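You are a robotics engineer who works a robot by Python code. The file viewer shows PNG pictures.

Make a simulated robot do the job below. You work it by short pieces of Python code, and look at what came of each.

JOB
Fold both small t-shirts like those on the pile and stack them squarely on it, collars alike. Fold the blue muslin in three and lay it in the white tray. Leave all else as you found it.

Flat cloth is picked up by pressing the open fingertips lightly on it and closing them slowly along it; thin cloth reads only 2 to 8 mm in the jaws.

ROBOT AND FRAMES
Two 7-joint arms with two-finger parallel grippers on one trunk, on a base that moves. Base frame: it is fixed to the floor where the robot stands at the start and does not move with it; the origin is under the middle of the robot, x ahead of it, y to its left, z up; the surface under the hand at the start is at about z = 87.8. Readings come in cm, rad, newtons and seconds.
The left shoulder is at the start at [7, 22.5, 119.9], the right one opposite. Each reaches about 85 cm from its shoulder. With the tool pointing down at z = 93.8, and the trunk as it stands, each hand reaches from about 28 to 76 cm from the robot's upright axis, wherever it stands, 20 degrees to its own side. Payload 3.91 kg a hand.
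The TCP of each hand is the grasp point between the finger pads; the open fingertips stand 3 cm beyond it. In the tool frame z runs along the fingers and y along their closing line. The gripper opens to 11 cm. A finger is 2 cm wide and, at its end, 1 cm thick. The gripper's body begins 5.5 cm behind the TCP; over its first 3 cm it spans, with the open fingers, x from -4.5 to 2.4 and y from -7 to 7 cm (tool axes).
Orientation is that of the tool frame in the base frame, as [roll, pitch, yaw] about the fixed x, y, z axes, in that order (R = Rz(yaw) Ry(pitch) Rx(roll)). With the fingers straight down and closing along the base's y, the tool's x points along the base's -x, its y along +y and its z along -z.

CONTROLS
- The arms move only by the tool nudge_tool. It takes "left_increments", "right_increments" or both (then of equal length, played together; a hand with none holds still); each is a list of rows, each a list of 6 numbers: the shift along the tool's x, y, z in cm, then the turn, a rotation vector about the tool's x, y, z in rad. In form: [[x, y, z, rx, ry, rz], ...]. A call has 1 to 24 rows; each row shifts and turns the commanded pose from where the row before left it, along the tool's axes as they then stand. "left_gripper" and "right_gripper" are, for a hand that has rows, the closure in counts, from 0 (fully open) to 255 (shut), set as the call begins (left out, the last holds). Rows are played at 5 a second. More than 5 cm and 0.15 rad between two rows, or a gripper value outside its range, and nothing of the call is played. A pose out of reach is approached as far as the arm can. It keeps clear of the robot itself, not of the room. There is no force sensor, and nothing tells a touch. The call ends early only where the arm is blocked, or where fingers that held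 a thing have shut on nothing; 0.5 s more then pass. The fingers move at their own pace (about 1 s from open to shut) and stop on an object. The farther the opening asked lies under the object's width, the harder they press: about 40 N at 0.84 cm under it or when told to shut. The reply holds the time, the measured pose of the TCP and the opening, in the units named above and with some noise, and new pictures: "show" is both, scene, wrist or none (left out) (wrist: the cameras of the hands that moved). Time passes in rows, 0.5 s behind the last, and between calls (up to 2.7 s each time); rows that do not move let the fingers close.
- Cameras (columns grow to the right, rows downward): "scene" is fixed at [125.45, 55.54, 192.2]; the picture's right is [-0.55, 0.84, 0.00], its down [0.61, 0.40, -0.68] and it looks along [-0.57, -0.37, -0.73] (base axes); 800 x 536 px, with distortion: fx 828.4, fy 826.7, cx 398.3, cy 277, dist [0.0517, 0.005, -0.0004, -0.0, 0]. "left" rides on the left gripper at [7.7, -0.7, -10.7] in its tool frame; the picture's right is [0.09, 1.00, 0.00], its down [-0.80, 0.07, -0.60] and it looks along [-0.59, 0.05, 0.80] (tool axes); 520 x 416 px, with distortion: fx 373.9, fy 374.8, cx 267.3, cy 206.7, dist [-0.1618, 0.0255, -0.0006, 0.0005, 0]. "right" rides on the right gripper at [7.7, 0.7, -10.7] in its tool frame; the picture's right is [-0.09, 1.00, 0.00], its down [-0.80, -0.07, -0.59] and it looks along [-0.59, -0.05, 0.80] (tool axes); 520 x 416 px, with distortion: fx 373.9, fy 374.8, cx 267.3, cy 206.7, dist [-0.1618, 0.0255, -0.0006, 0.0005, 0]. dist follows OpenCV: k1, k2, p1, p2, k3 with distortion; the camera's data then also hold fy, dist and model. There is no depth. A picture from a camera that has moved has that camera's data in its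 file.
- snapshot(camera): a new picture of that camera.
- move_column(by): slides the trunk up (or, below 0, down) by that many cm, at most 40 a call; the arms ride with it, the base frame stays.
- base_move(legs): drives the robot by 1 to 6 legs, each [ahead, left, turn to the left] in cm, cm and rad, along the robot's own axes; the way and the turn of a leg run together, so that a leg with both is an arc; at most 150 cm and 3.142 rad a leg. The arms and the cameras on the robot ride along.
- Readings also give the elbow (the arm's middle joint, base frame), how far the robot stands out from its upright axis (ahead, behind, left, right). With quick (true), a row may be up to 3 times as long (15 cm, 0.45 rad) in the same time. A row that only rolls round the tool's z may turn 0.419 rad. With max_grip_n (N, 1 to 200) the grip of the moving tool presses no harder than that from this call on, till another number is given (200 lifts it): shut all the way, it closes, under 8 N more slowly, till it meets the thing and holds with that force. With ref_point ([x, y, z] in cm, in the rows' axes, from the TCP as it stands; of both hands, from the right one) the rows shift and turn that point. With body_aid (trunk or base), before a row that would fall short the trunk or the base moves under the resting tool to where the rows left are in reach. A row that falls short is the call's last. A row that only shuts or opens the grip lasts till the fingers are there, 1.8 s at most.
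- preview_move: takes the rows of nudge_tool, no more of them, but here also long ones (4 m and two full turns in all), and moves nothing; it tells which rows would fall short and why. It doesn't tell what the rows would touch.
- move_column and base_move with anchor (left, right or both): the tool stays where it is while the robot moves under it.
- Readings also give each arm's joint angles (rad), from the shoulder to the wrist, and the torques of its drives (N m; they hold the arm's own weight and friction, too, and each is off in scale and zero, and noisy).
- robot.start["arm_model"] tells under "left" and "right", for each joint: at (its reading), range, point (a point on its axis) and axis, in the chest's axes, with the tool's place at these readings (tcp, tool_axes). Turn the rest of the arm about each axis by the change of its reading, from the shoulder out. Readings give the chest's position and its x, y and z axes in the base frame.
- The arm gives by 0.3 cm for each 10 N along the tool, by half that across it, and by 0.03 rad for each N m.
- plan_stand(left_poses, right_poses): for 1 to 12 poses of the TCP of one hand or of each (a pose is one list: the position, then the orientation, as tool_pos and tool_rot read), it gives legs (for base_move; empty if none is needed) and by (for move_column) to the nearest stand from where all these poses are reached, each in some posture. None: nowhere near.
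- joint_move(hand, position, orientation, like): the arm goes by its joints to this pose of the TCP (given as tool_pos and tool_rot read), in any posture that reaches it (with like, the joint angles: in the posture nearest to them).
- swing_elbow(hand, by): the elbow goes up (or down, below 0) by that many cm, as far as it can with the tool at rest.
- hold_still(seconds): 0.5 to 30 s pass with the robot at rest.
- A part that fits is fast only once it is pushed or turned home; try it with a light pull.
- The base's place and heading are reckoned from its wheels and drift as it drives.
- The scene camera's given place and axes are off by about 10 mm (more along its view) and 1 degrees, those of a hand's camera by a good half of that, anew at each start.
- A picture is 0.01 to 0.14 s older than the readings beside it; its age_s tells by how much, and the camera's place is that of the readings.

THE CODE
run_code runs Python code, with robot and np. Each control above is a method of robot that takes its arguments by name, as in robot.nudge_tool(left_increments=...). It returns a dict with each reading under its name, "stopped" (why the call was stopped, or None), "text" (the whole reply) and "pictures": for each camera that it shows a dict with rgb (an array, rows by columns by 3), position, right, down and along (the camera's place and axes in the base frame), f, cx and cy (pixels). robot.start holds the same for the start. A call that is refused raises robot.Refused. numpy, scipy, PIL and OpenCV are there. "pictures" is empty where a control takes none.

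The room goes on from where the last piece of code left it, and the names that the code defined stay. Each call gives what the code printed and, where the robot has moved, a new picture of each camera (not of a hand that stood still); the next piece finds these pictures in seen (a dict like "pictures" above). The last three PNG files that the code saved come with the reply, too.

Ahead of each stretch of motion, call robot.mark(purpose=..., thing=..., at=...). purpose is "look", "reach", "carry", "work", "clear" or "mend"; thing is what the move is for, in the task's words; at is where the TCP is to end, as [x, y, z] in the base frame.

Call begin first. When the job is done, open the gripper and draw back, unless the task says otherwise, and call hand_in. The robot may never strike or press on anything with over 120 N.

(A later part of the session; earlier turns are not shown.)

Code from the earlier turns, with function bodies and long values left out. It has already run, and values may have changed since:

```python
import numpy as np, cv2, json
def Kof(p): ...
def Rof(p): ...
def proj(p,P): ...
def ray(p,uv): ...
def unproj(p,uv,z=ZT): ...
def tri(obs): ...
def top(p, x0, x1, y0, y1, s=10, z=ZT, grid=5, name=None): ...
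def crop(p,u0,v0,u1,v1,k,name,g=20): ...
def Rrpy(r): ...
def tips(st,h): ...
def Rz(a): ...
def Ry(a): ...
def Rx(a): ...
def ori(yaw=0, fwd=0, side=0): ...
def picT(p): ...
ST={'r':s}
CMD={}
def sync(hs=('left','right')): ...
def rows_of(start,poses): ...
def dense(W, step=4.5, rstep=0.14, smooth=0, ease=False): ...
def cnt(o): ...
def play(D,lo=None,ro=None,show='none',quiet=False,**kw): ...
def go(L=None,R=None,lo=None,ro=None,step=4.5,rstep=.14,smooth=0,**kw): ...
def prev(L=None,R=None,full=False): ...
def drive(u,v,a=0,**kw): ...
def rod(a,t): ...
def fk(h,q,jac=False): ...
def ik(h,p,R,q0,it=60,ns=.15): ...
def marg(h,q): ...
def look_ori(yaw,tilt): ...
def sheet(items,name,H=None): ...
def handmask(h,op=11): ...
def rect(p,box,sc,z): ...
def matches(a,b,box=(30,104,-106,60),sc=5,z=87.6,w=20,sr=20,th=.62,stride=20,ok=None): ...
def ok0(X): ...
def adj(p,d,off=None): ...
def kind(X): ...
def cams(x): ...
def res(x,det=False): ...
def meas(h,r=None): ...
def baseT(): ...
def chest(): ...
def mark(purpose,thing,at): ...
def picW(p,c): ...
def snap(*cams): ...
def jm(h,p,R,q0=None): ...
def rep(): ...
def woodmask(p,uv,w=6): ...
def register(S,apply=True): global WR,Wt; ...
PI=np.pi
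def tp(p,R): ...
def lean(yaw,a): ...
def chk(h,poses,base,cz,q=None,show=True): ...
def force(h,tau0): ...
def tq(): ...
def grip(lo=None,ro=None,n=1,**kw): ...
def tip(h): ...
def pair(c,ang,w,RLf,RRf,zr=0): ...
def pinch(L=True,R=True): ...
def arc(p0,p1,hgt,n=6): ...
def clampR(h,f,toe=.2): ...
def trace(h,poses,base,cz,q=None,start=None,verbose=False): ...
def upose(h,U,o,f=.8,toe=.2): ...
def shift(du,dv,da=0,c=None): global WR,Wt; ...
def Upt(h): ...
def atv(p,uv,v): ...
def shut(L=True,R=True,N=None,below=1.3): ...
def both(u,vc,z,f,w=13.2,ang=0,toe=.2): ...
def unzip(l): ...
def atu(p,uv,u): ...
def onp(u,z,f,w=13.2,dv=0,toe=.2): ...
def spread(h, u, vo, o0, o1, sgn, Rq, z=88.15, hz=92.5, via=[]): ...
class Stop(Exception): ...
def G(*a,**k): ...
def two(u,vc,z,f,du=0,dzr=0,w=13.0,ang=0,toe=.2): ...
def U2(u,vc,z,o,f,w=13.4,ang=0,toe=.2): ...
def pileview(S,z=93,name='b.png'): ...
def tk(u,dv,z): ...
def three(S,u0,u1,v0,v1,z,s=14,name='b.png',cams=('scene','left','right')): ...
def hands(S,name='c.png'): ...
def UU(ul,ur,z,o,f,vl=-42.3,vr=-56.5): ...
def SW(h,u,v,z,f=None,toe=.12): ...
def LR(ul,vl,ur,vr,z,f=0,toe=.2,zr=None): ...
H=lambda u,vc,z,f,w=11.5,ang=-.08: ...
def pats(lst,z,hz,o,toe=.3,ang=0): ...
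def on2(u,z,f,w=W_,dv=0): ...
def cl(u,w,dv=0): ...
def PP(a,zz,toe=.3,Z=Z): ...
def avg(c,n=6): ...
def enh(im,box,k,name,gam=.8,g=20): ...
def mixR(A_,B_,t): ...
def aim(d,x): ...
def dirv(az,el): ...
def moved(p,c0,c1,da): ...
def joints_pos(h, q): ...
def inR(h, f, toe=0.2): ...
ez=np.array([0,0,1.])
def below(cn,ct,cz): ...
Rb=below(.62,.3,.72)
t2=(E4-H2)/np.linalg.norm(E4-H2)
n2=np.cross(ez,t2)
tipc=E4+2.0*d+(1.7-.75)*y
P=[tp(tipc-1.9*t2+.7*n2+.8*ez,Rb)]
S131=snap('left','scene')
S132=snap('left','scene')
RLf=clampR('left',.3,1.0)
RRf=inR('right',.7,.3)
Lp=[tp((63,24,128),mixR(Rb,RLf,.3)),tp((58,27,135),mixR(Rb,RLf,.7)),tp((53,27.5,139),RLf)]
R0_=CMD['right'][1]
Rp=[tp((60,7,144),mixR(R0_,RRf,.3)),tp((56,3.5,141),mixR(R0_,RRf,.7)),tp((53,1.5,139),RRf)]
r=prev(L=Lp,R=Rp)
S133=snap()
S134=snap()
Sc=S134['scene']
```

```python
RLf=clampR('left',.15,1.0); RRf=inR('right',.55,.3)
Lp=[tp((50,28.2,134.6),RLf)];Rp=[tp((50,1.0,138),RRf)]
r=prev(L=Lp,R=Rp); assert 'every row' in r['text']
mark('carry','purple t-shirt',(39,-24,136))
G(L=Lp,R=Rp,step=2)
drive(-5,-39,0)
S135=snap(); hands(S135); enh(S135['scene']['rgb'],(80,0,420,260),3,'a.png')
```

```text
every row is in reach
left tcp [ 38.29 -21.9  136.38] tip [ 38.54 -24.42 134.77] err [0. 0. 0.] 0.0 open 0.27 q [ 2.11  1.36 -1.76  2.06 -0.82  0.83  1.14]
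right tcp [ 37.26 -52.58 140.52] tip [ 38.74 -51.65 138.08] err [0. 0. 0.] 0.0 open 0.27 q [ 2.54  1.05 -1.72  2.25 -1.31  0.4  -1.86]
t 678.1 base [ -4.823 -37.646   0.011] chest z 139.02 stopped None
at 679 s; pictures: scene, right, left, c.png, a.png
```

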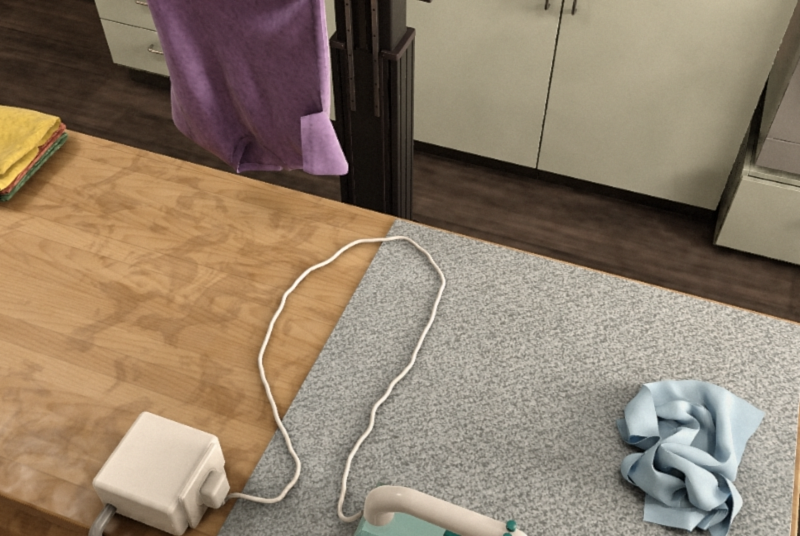

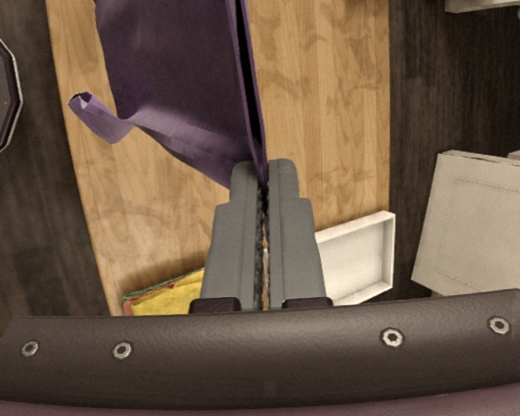

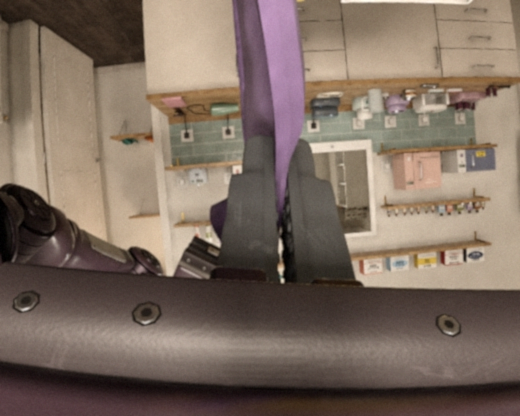

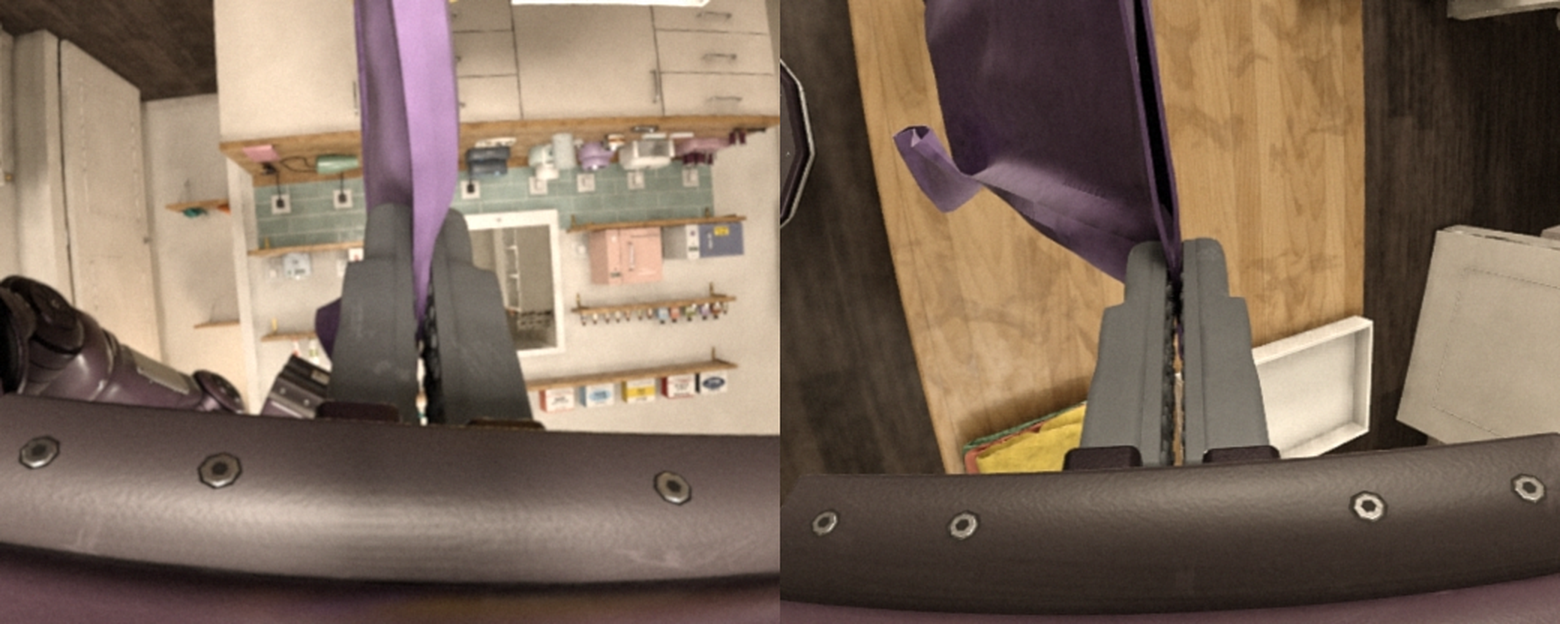

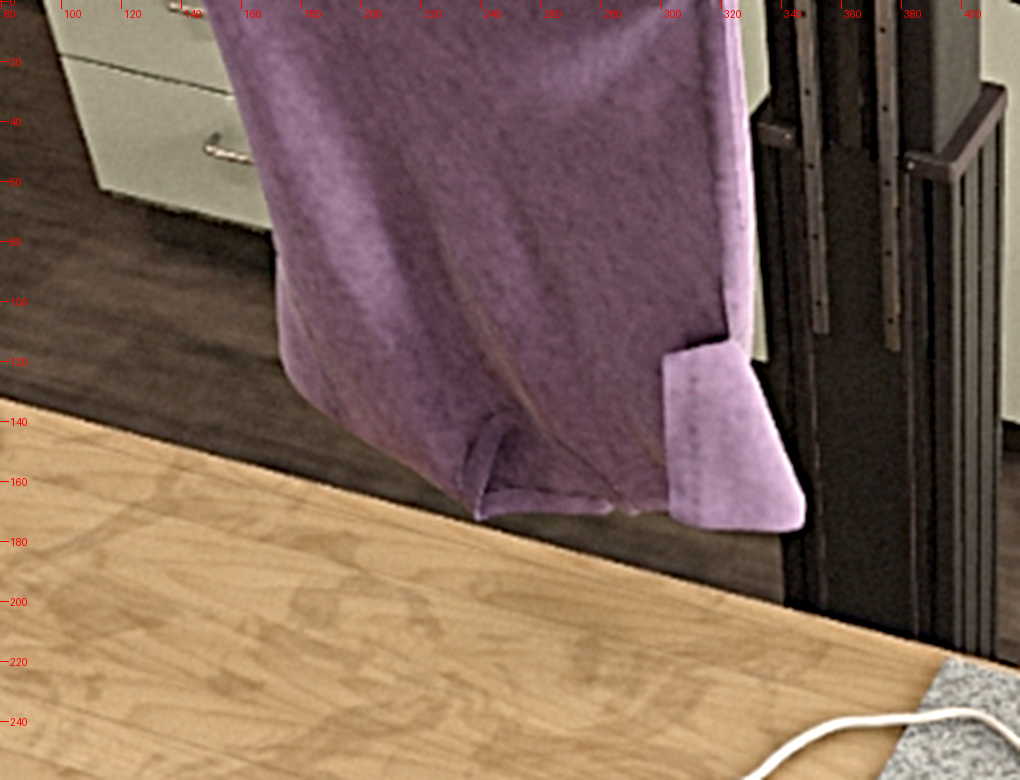

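```python
def hem(u,vc,z,fl,fr,tl=1.0,tr=.3,w=27.2,dzl=-3.4,dul=0):
    return tp((u+dul,vc+w/2,z+dzl),clampR('left',fl,tl)),tp((u,vc-w/2,z),inR('right',fr,tr))
P=[hem(35.5,-37.5,131,.1,.45),hem(42,-37.5,123.5,.05,.3),hem(45,-43,121,0,.2),hem(47.5,-50,119,0,.15)]
Lp,Rp=unzip(P)
r=prev(L=Lp,R=Rp); assert 'every row' in r['text']
mark('carry','purple t-shirt',Lp[-1][0])
G(L=Lp[:2],R=Rp[:2],step=3,smooth=1)
S136=snap('scene')
G(L=Lp[2:],R=Rp[2:],step=3,smooth=1); rep()
S137=snap(); hands(S137); enh(S136['scene']['rgb'],(80,20,400,280),3,'_0.png');enh(S137['scene']['rgb'],(40,20,360,280),3,'_1.png');sheet(['_0.png','_1.png'],'a.png');hands(S137)
```

```text
every row is in reach
left tcp [ 47.75 -33.64 117.12] tip [ 47.75 -36.17 115.51] err [ 0.25  0.24 -0.1 ] 0.004 open 0.27 q [ 1.62  0.82 -1.87  1.68 -0.44  0.6   1.13]
right tcp [ 47.33 -64.23 121.81] tip [ 47.77 -63.35 118.97] err [ 0.26  0.26 -0.02] 0.005 open 0.27 q [ 2.15  1.05 -2.07  1.76 -1.21  0.4  -2.4 ]
t 685.3 base [ -4.693 -37.504   0.011] chest z 139.11 stopped None
at 686 s; pictures: scene, right, left, _1.png, a.png, c.png
```

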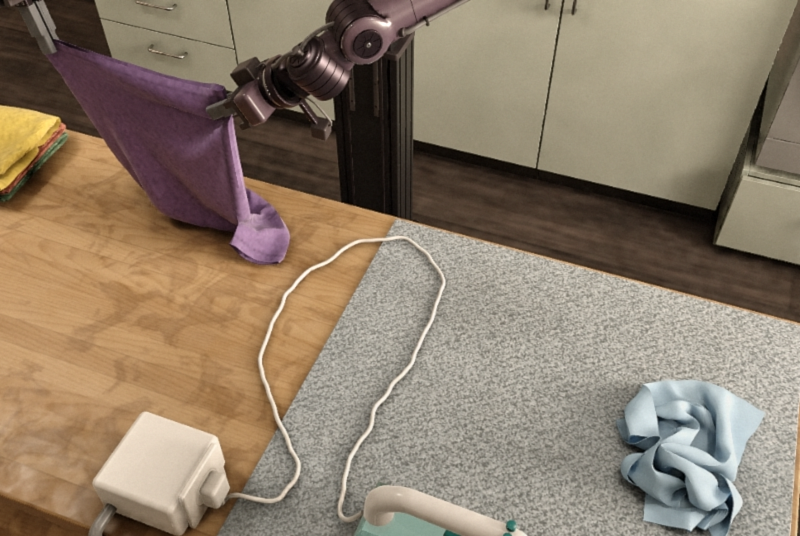

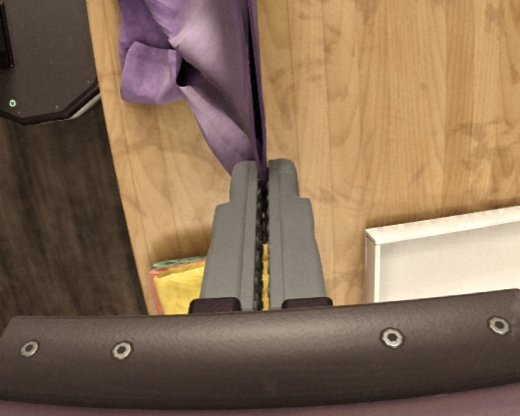

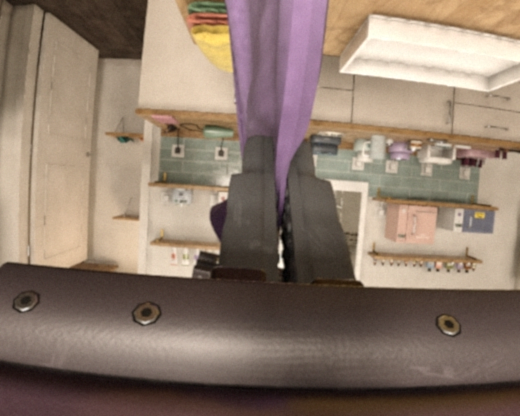

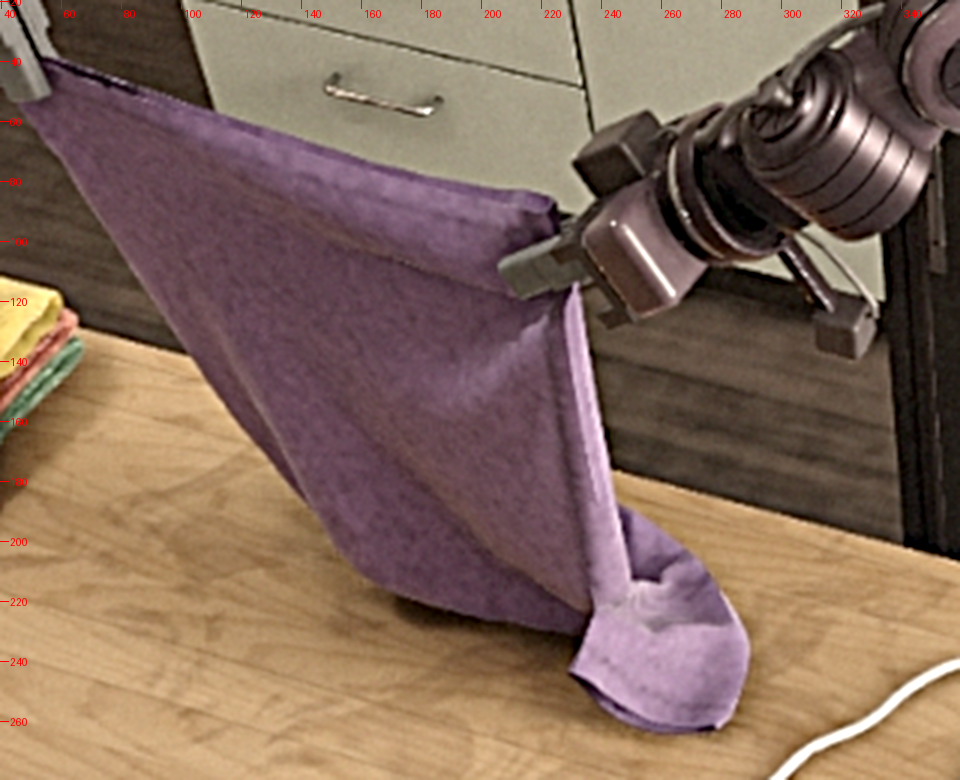

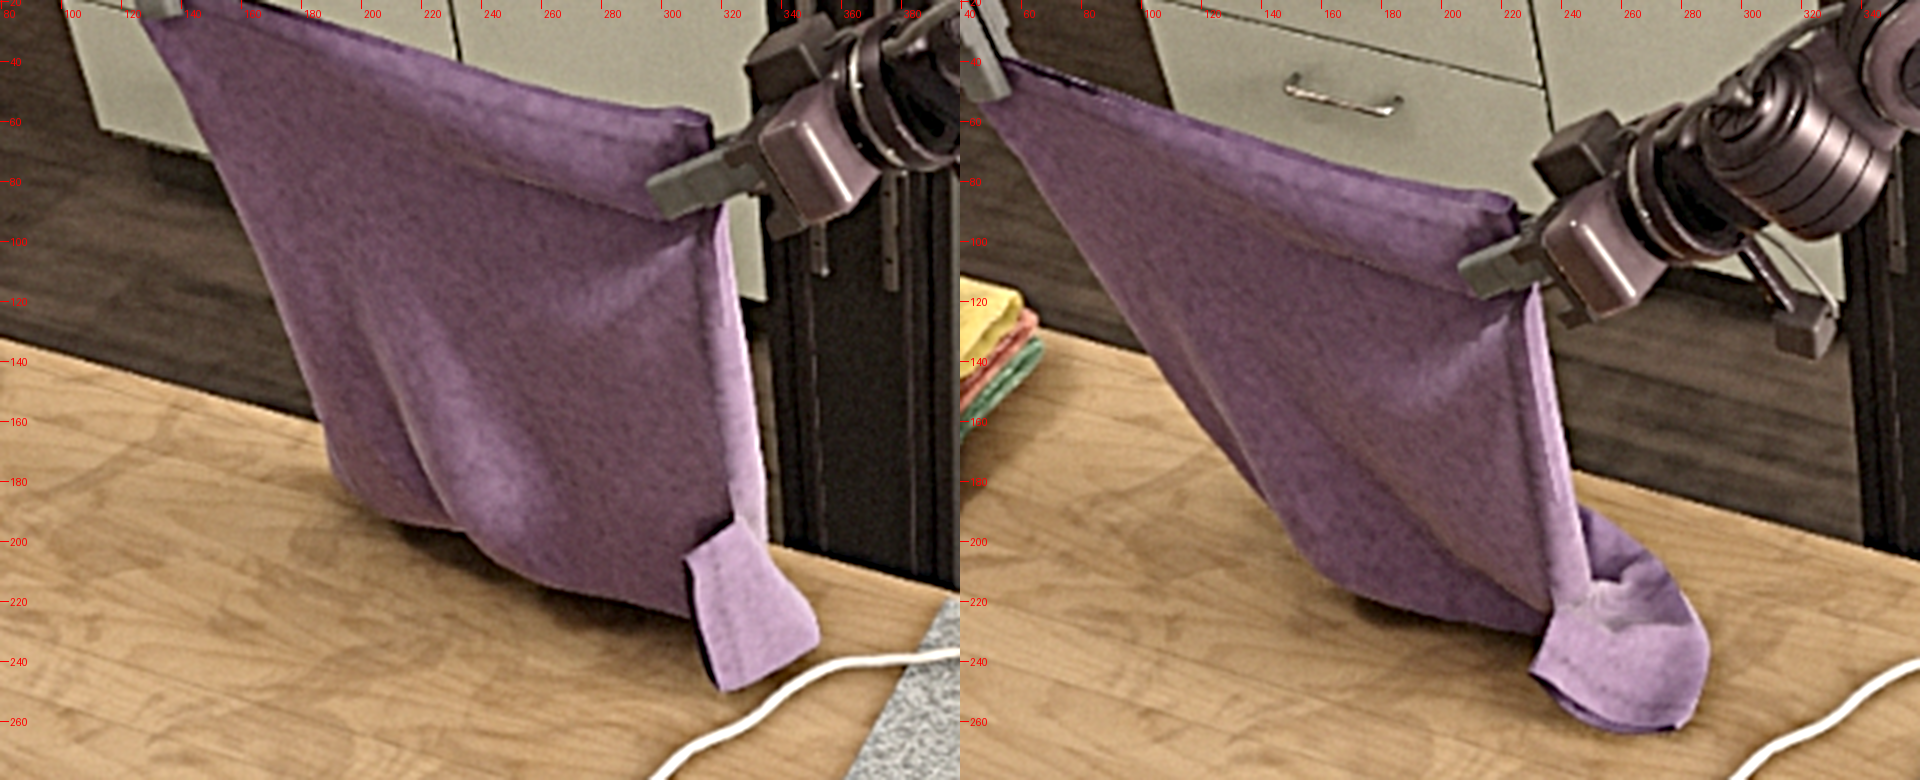

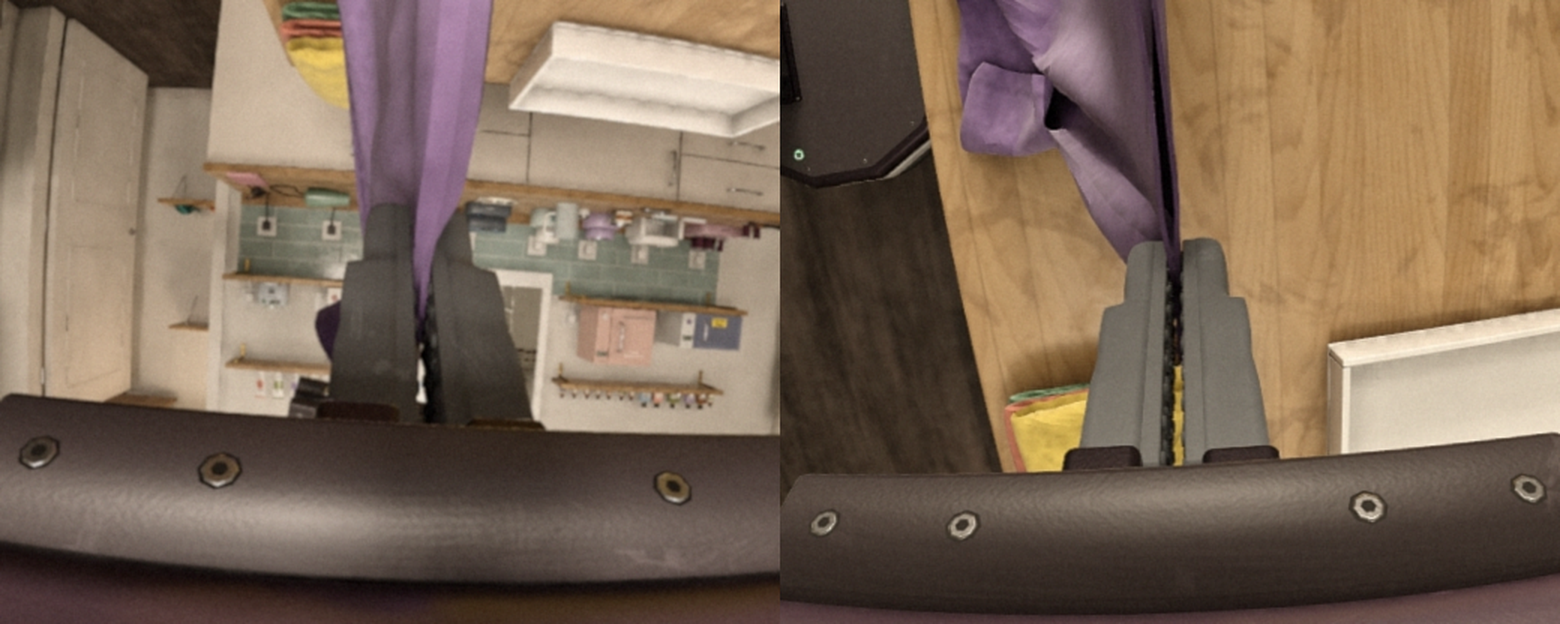

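```python
mark('carry','purple t-shirt',(72,-37,93))
drive(8.3,-50,0,anchor='both')
ST['r']=robot.move_column(by=-12,anchor='both'); sync(); rep()
S138=snap('right','scene'); register(S138)
P=[hem(55,-51,113,0,.1,.95,.25,dzl=-2.6,dul=-1),hem(64,-51,104.5,0,.05,.85,.25,dzl=-1.5,dul=-2.3),hem(72,-50.5,96,0.02,.08,.78,.2,dzl=-.5,dul=-3.2),hem(76,-50.3,90,.05,.12,.72,.2,dzl=0.2,dul=-3.6)]
Lp,Rp=unzip(P)
r=prev(L=Lp,R=Rp); trace('left',Lp,baseT(),127);trace('right',Rp,baseT(),127)
```

```text
left tcp [ 47.42 -33.2  117.2 ] tip [ 47.42 -35.73 115.59] err [0. 0. 0.] 0.0 open 0.27 q [ 1.72  1.44 -1.95  2.11 -0.66  0.66  0.87]
right tcp [ 47.04 -63.83 121.89] tip [ 47.48 -62.96 119.05] err [0. 0. 0.] 0.0 open 0.27 q [ 2.18  1.03 -1.94  2.32 -1.14  0.27 -1.81]
t 690.2 base [  7.434 -50.219  -0.001] chest z 139.09 stopped None
left tcp [ 47.46 -33.24 117.23] tip [ 47.46 -35.77 115.62] err [0. 0. 0.] 0.0 open 0.27 q [ 1.97  1.48 -1.79  2.17 -0.83  0.81  1.1 ]
right tcp [ 47.1  -63.84 121.97] tip [ 47.53 -62.96 119.14] err [0. 0. 0.] 0.0 open 0.27 q [ 2.41  0.97 -1.79  2.2  -1.32  0.61 -1.8 ]
t 692.8 base [  7.434 -50.219  -0.001] chest z 127.21 stopped None
register: n 10 of 11 at [ 59. -73.] spread [18.  4.] shift [-0.28 -0.5 ] turn -0.0088
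every row is in reach
left 0.60(j4) 0.64(j5) 0.65(j5) 0.66(j3)
right 0.27(j5) 0.40(j5) 0.38(j3) 0.31(j3)
at 693 s; pictures: scene, right, left
```

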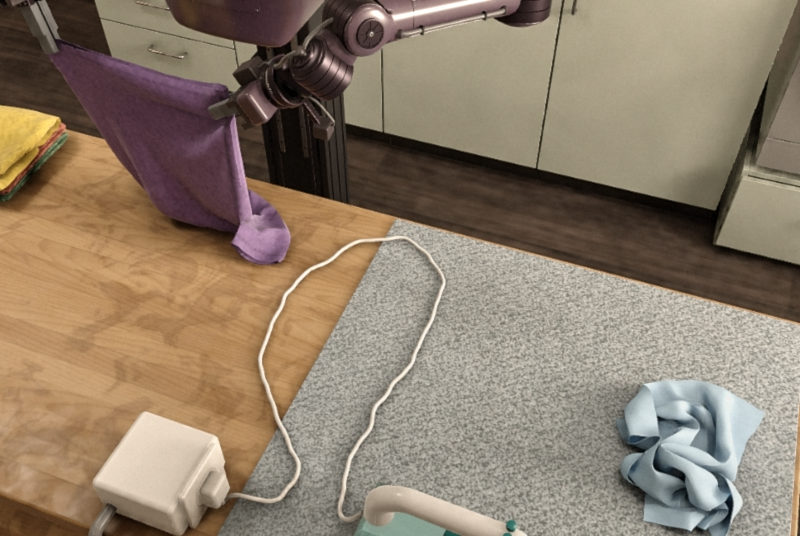

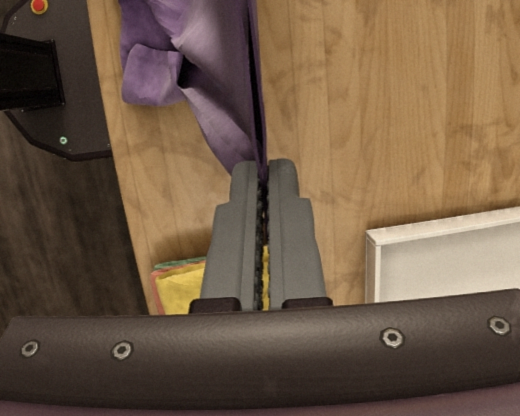

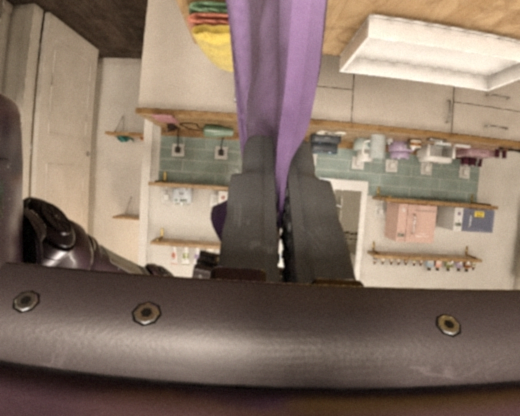

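```python
G(L=Lp,R=Rp,step=3.5,smooth=1); rep()
S139=snap(); hands(S139); top(S139['scene'],25,85,-85,-15,s=14,z=88.5,name='a.png')
```

```text
left tcp [ 72.41 -34.67  92.35] tip [ 72.53 -36.66  90.11] err [ 0.12  0.05 -0.1 ] 0.007 open 0.27 q [ 1.5   0.52 -2.03  0.92 -0.61  0.82  0.73]
right tcp [ 75.84 -64.45  92.84] tip [ 76.19 -63.86  89.92] err [ 0.19  0.04 -0.08] 0.002 open 0.27 q [ 1.65  0.19 -2.26  0.79 -0.84  0.57 -2.33]
t 696.0 base [  7.359 -50.266  -0.01 ] chest z 127.16 stopped None
at 697 s; pictures: scene, right, left, c.png, a.png
```

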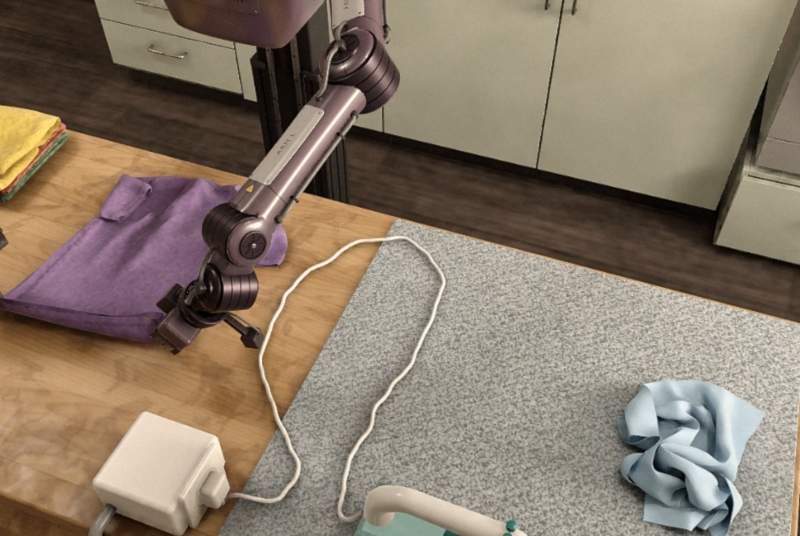

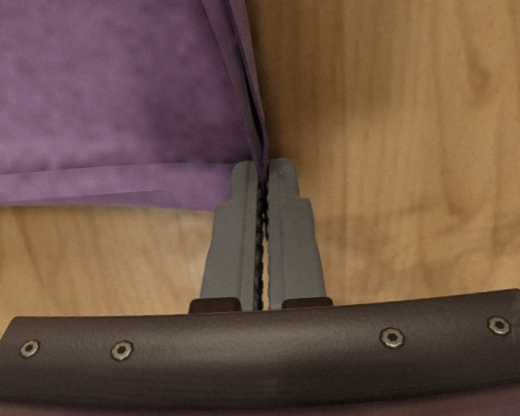

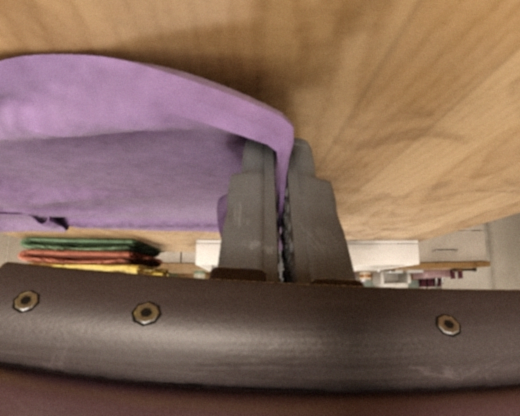

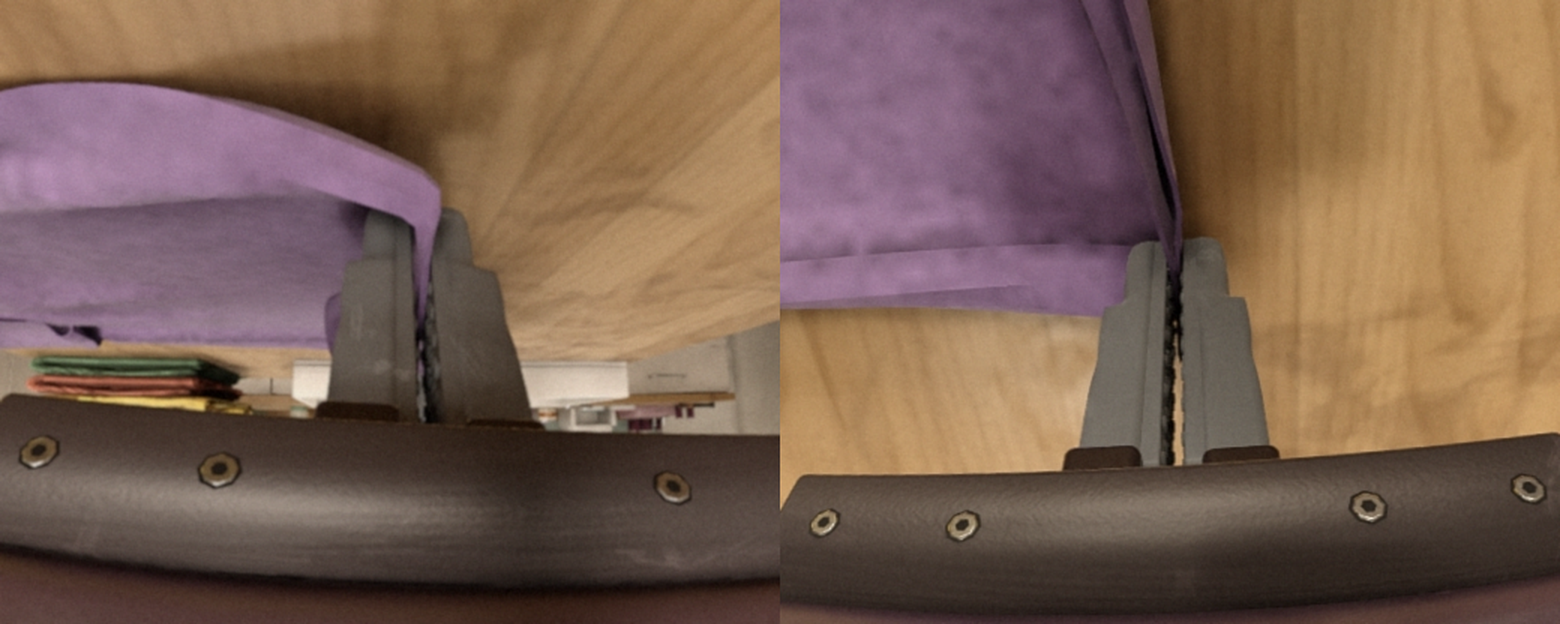

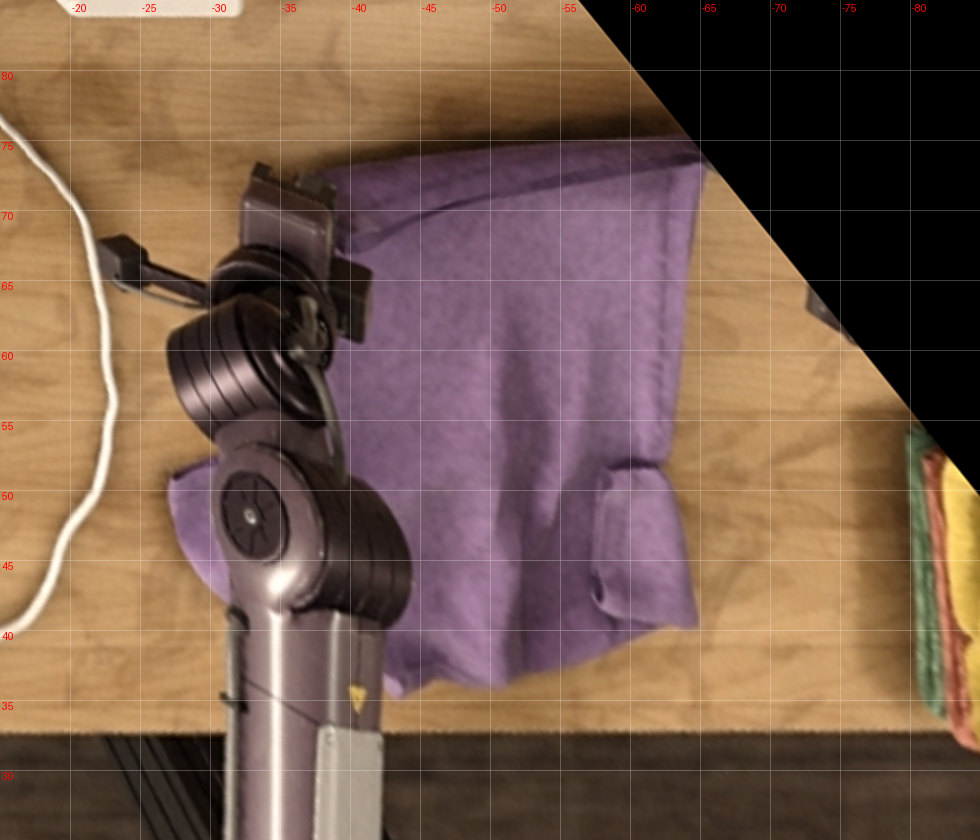

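```python
Lp=[tp((74.5,-36.5,89.45),clampR('left',.12,.65)),tp((78.3,-36.3,89.35),clampR('left',.2,.6))]
Rp=[tp((77.5,-63.9,89.1),inR('right',.2,.2)),tp((79.8,-64,89.0),inR('right',.3,.2))]
L2=[tp((77,-36,96),clampR('left',.25,.5)),tp((64,-34,108),clampR('left',.15,.25)),tp((54,-32,114),clampR('left',0,.1))]
R2=[tp((78,-64,96),inR('right',.32,.2)),tp((66,-64,108),lean(-PI,.15)),tp((54,-64,114),clampR('right',0,.1))]
r=prev(L=Lp+L2,R=Rp+R2); assert 'every row' in r['text']
mark('clear','purple t-shirt',L2[-1][0])
grip(2.2,2.2,n=1,max_grip_n=200,quiet=True)
G(L=Lp,R=Rp,step=1.5)
G(L=L2,R=R2,step=4.5,smooth=1); rep()
S140=snap(); register(S140); three(S140,28,82,-78,-20,88.4,s=11); hands(S140)
```

```text
every row is in reach
left tcp [ 53.94 -31.73 117.06] tip [ 53.94 -32.02 114.07] err [-0.06 -0.03  0.07] 0.004 open 2.18 q [ 2.46  0.7  -2.18  1.88 -1.29  0.66  1.09]
right tcp [ 53.93 -64.38 116.93] tip [ 53.95 -64.08 113.95] err [-0.07 -0.08 -0.06] 0.008 open 2.18 q [ 2.4   0.61 -2.1   1.86 -1.26  0.65  1.2 ]
t 707.0 base [  7.349 -50.263  -0.01 ] chest z 127.12 stopped None
register: n 10 of 10 at [ 47. -37.] spread [20. 15.] shift [-0.33  0.17] turn 0.0025
at 707 s; pictures: scene, right, left, _right.png, b.png, c.png
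```

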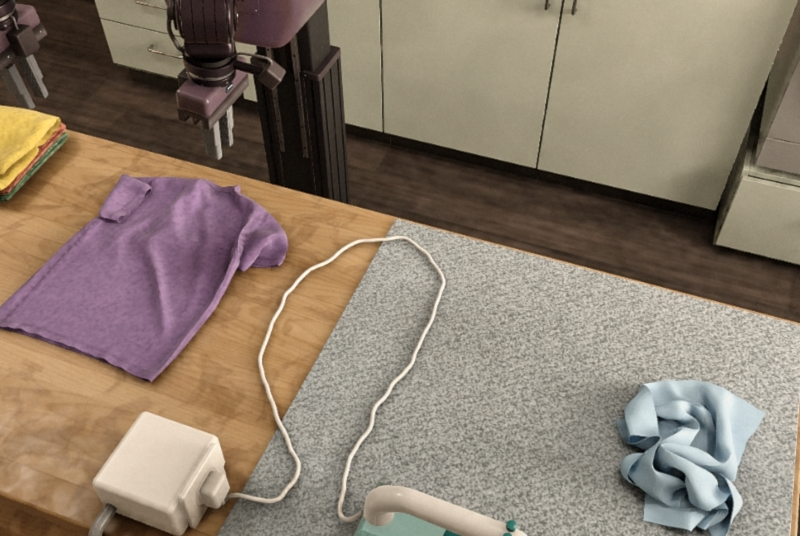

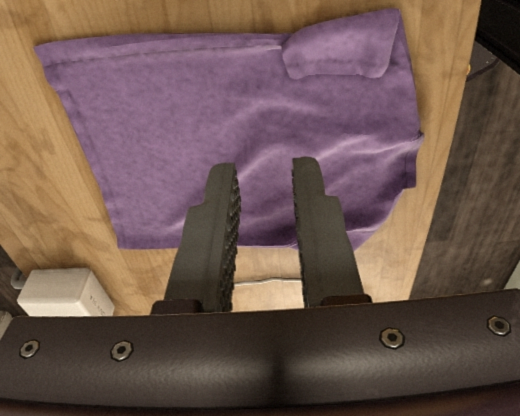

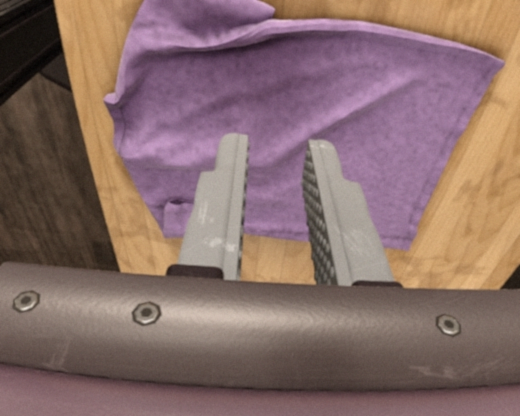

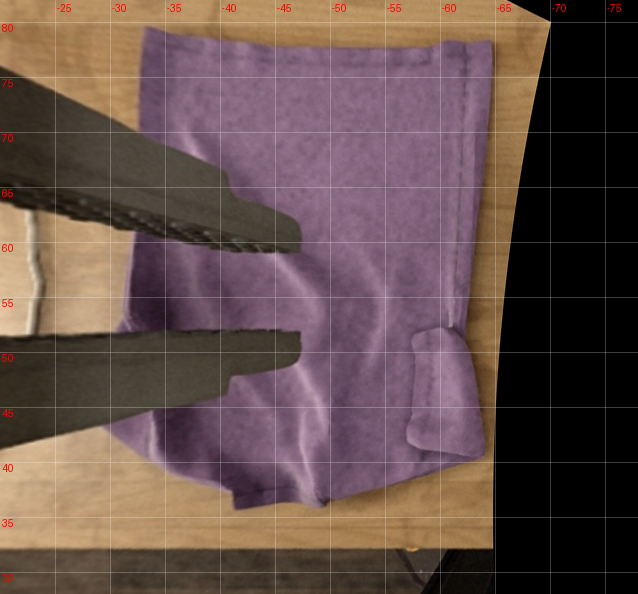

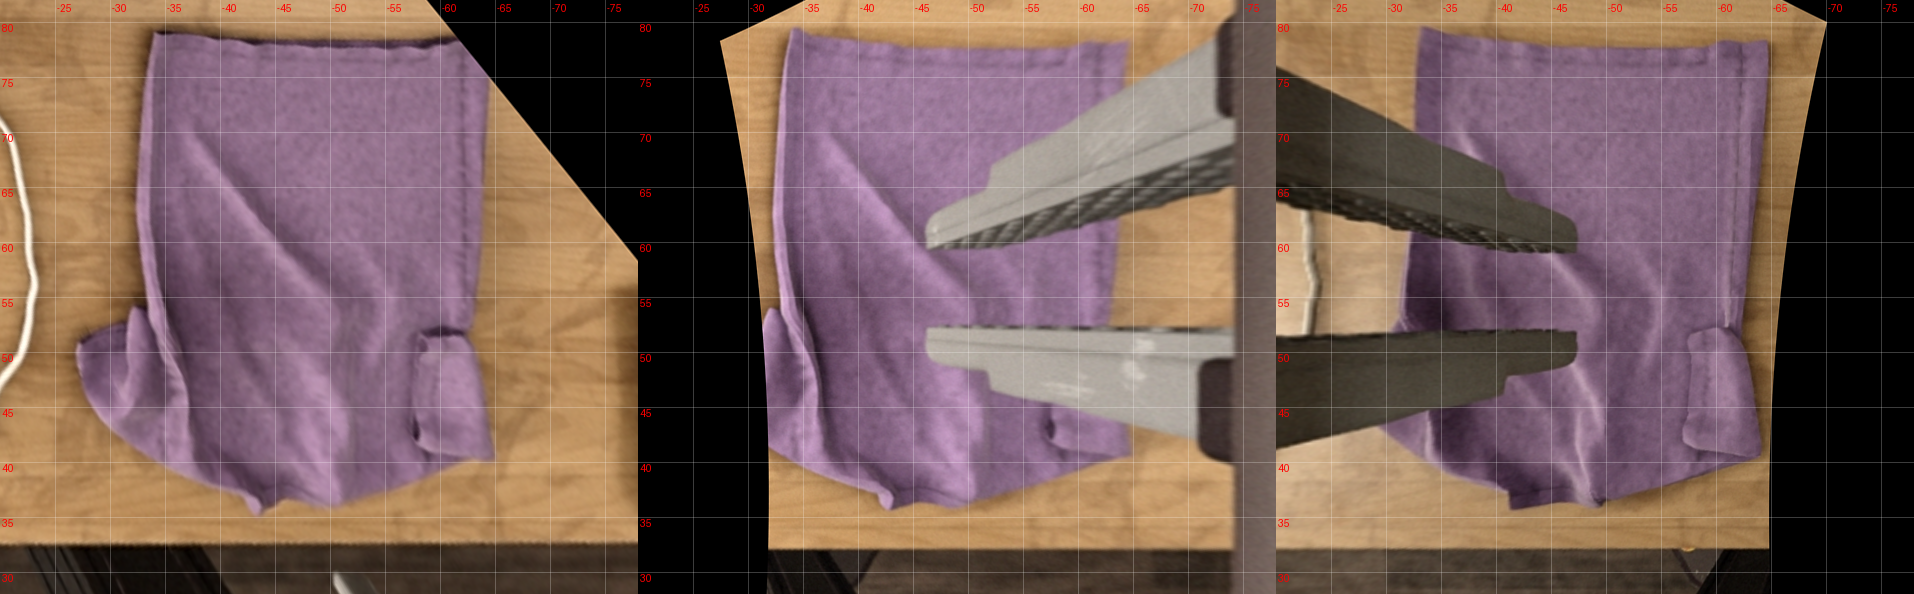

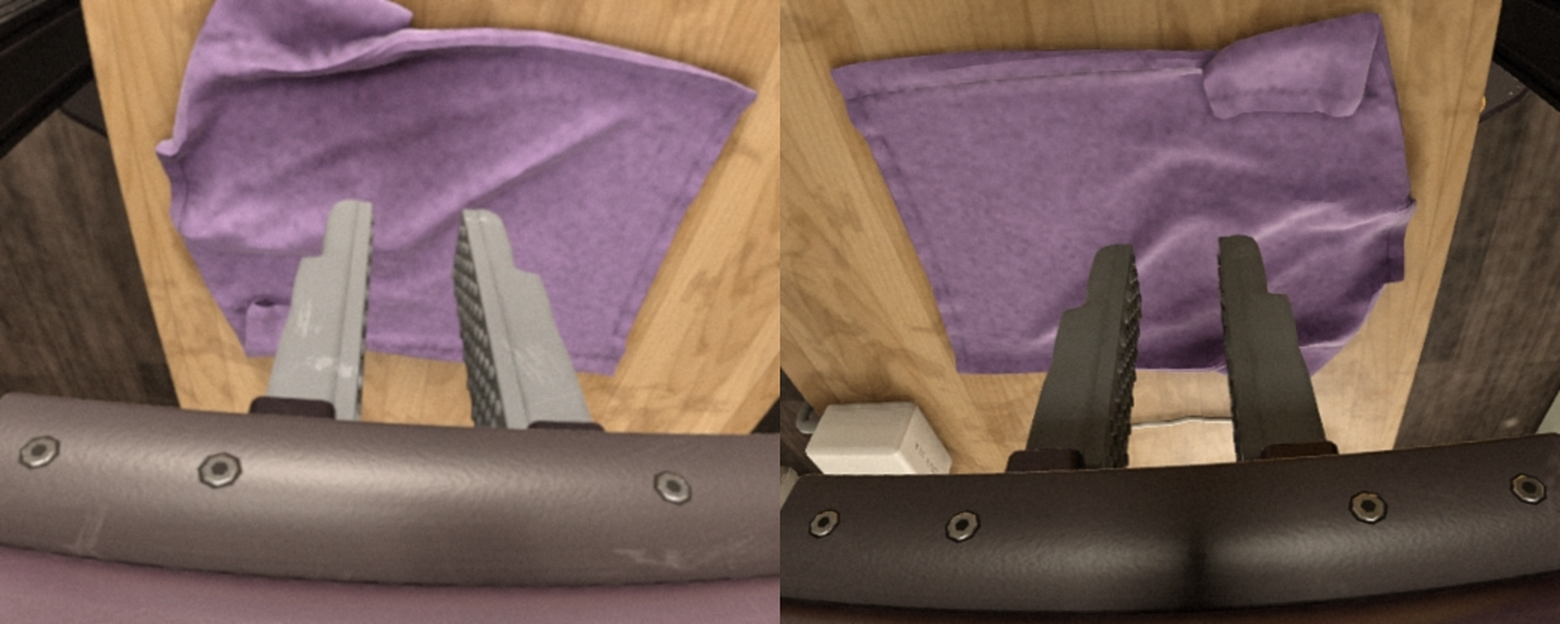

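```python
A={c:avg(c,4) for c in('scene',)}
enh(A['scene'],(90,160,310,300),6,'a.png')
Sc=dict(S140['scene']);Sc['rgb']=A['scene'].astype(np.uint8); top(Sc,30,62,-72,-18,s=24,z=88.4,name='b.png')
```

```text
at 707 s; pictures: a.png, b.png
```

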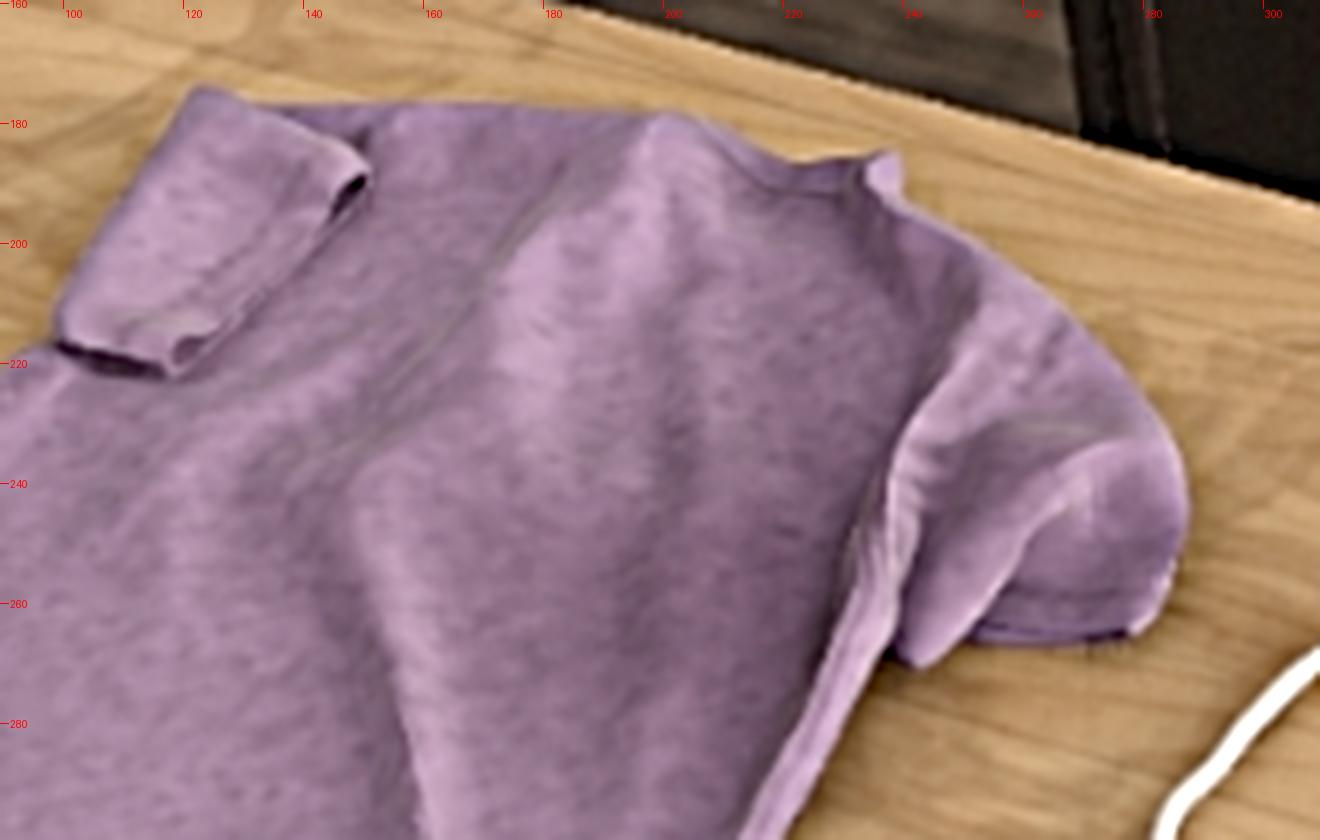

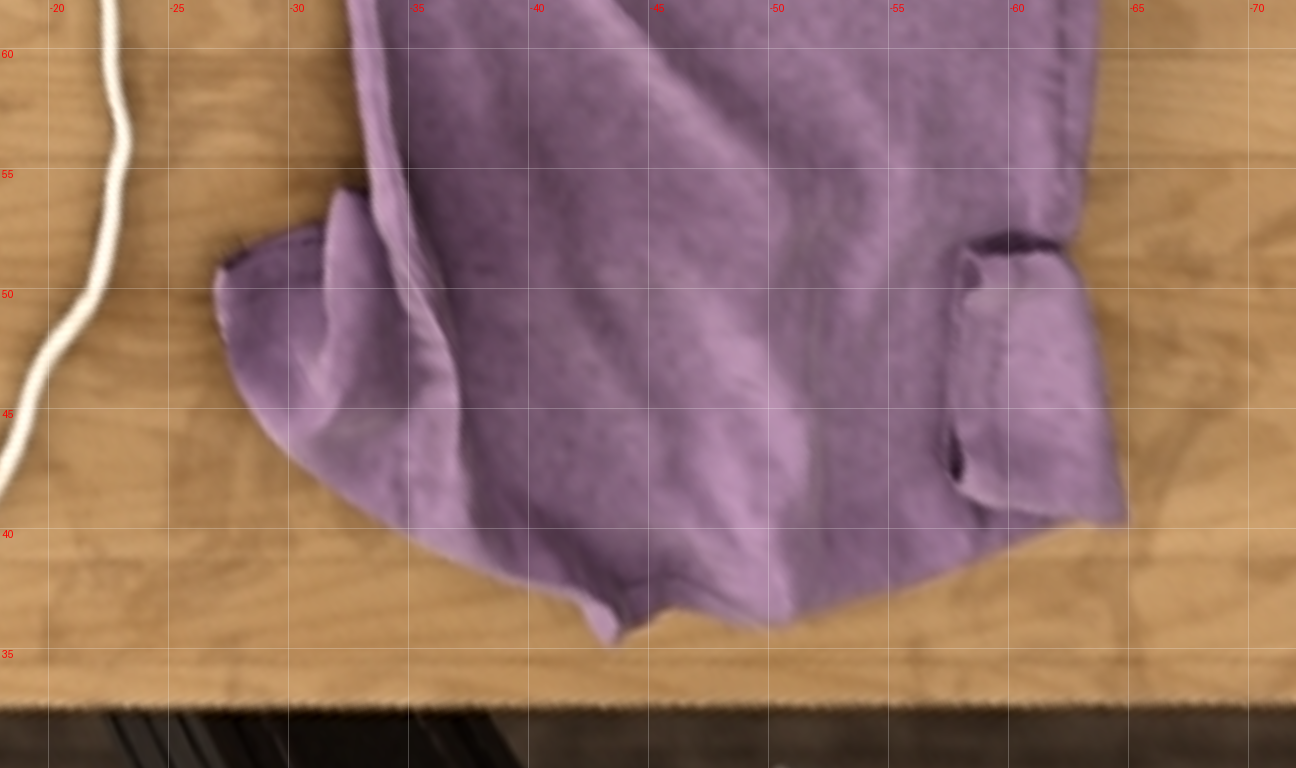

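```python
def PL(u,v,z,yaw=0,toe=.12,f=0): return tp((u,v,z),Rz(yaw)@clampR('left',f,toe))
def PR(u,v,z,yaw=0,toe=.12,f=0): return tp((u,v,z),Rz(yaw)@clampR('right',f,toe))
Lp=[PL(48.6,-28.7,94,-.25),PL(48.3,-28.7,88.0,-.25)];Rp=[PR(46.6,-53.5,94),PR(46.3,-53.5,88.4)]
R2=[PR(45.6,-72.5,88.4),PR(45.3,-73,92)]
r=prev(L=Lp+Lp[-1:]*2,R=Rp+R2); assert 'every row' in r['text']
mark('work','purple t-shirt',R2[-1][0])
G(L=Lp[:1],R=Rp[:1],lo=2.2,ro=3.5); G(L=Lp[1:],R=Rp[1:],step=2)
G(R=R2,step=2.2); rep()
S141=snap(); top(S141['scene'],28,82,-80,-18,s=14,z=88.4,name='b.png'); hands(S141)
```

```text
every row is in reach
left tcp [ 48.44 -28.39  91.09] tip [ 48.35 -28.73  88.11] err [ 0.05 -0.04  0.11] 0.004 open 2.18 q [ 1.78  0.93 -2.17  1.98 -1.04  0.03  0.75]
right tcp [ 45.23 -73.4   94.9 ] tip [ 45.23 -73.05  91.92] err [-0.07 -0.04 -0.08] 0.003 open 3.47 q [ 1.82  1.11 -2.07  2.15 -1.18 -0.    1.  ]
t 713.4 base [  7.055 -50.196  -0.007] chest z 127.09 stopped None
at 713 s; pictures: scene, right, left, b.png, c.png
```

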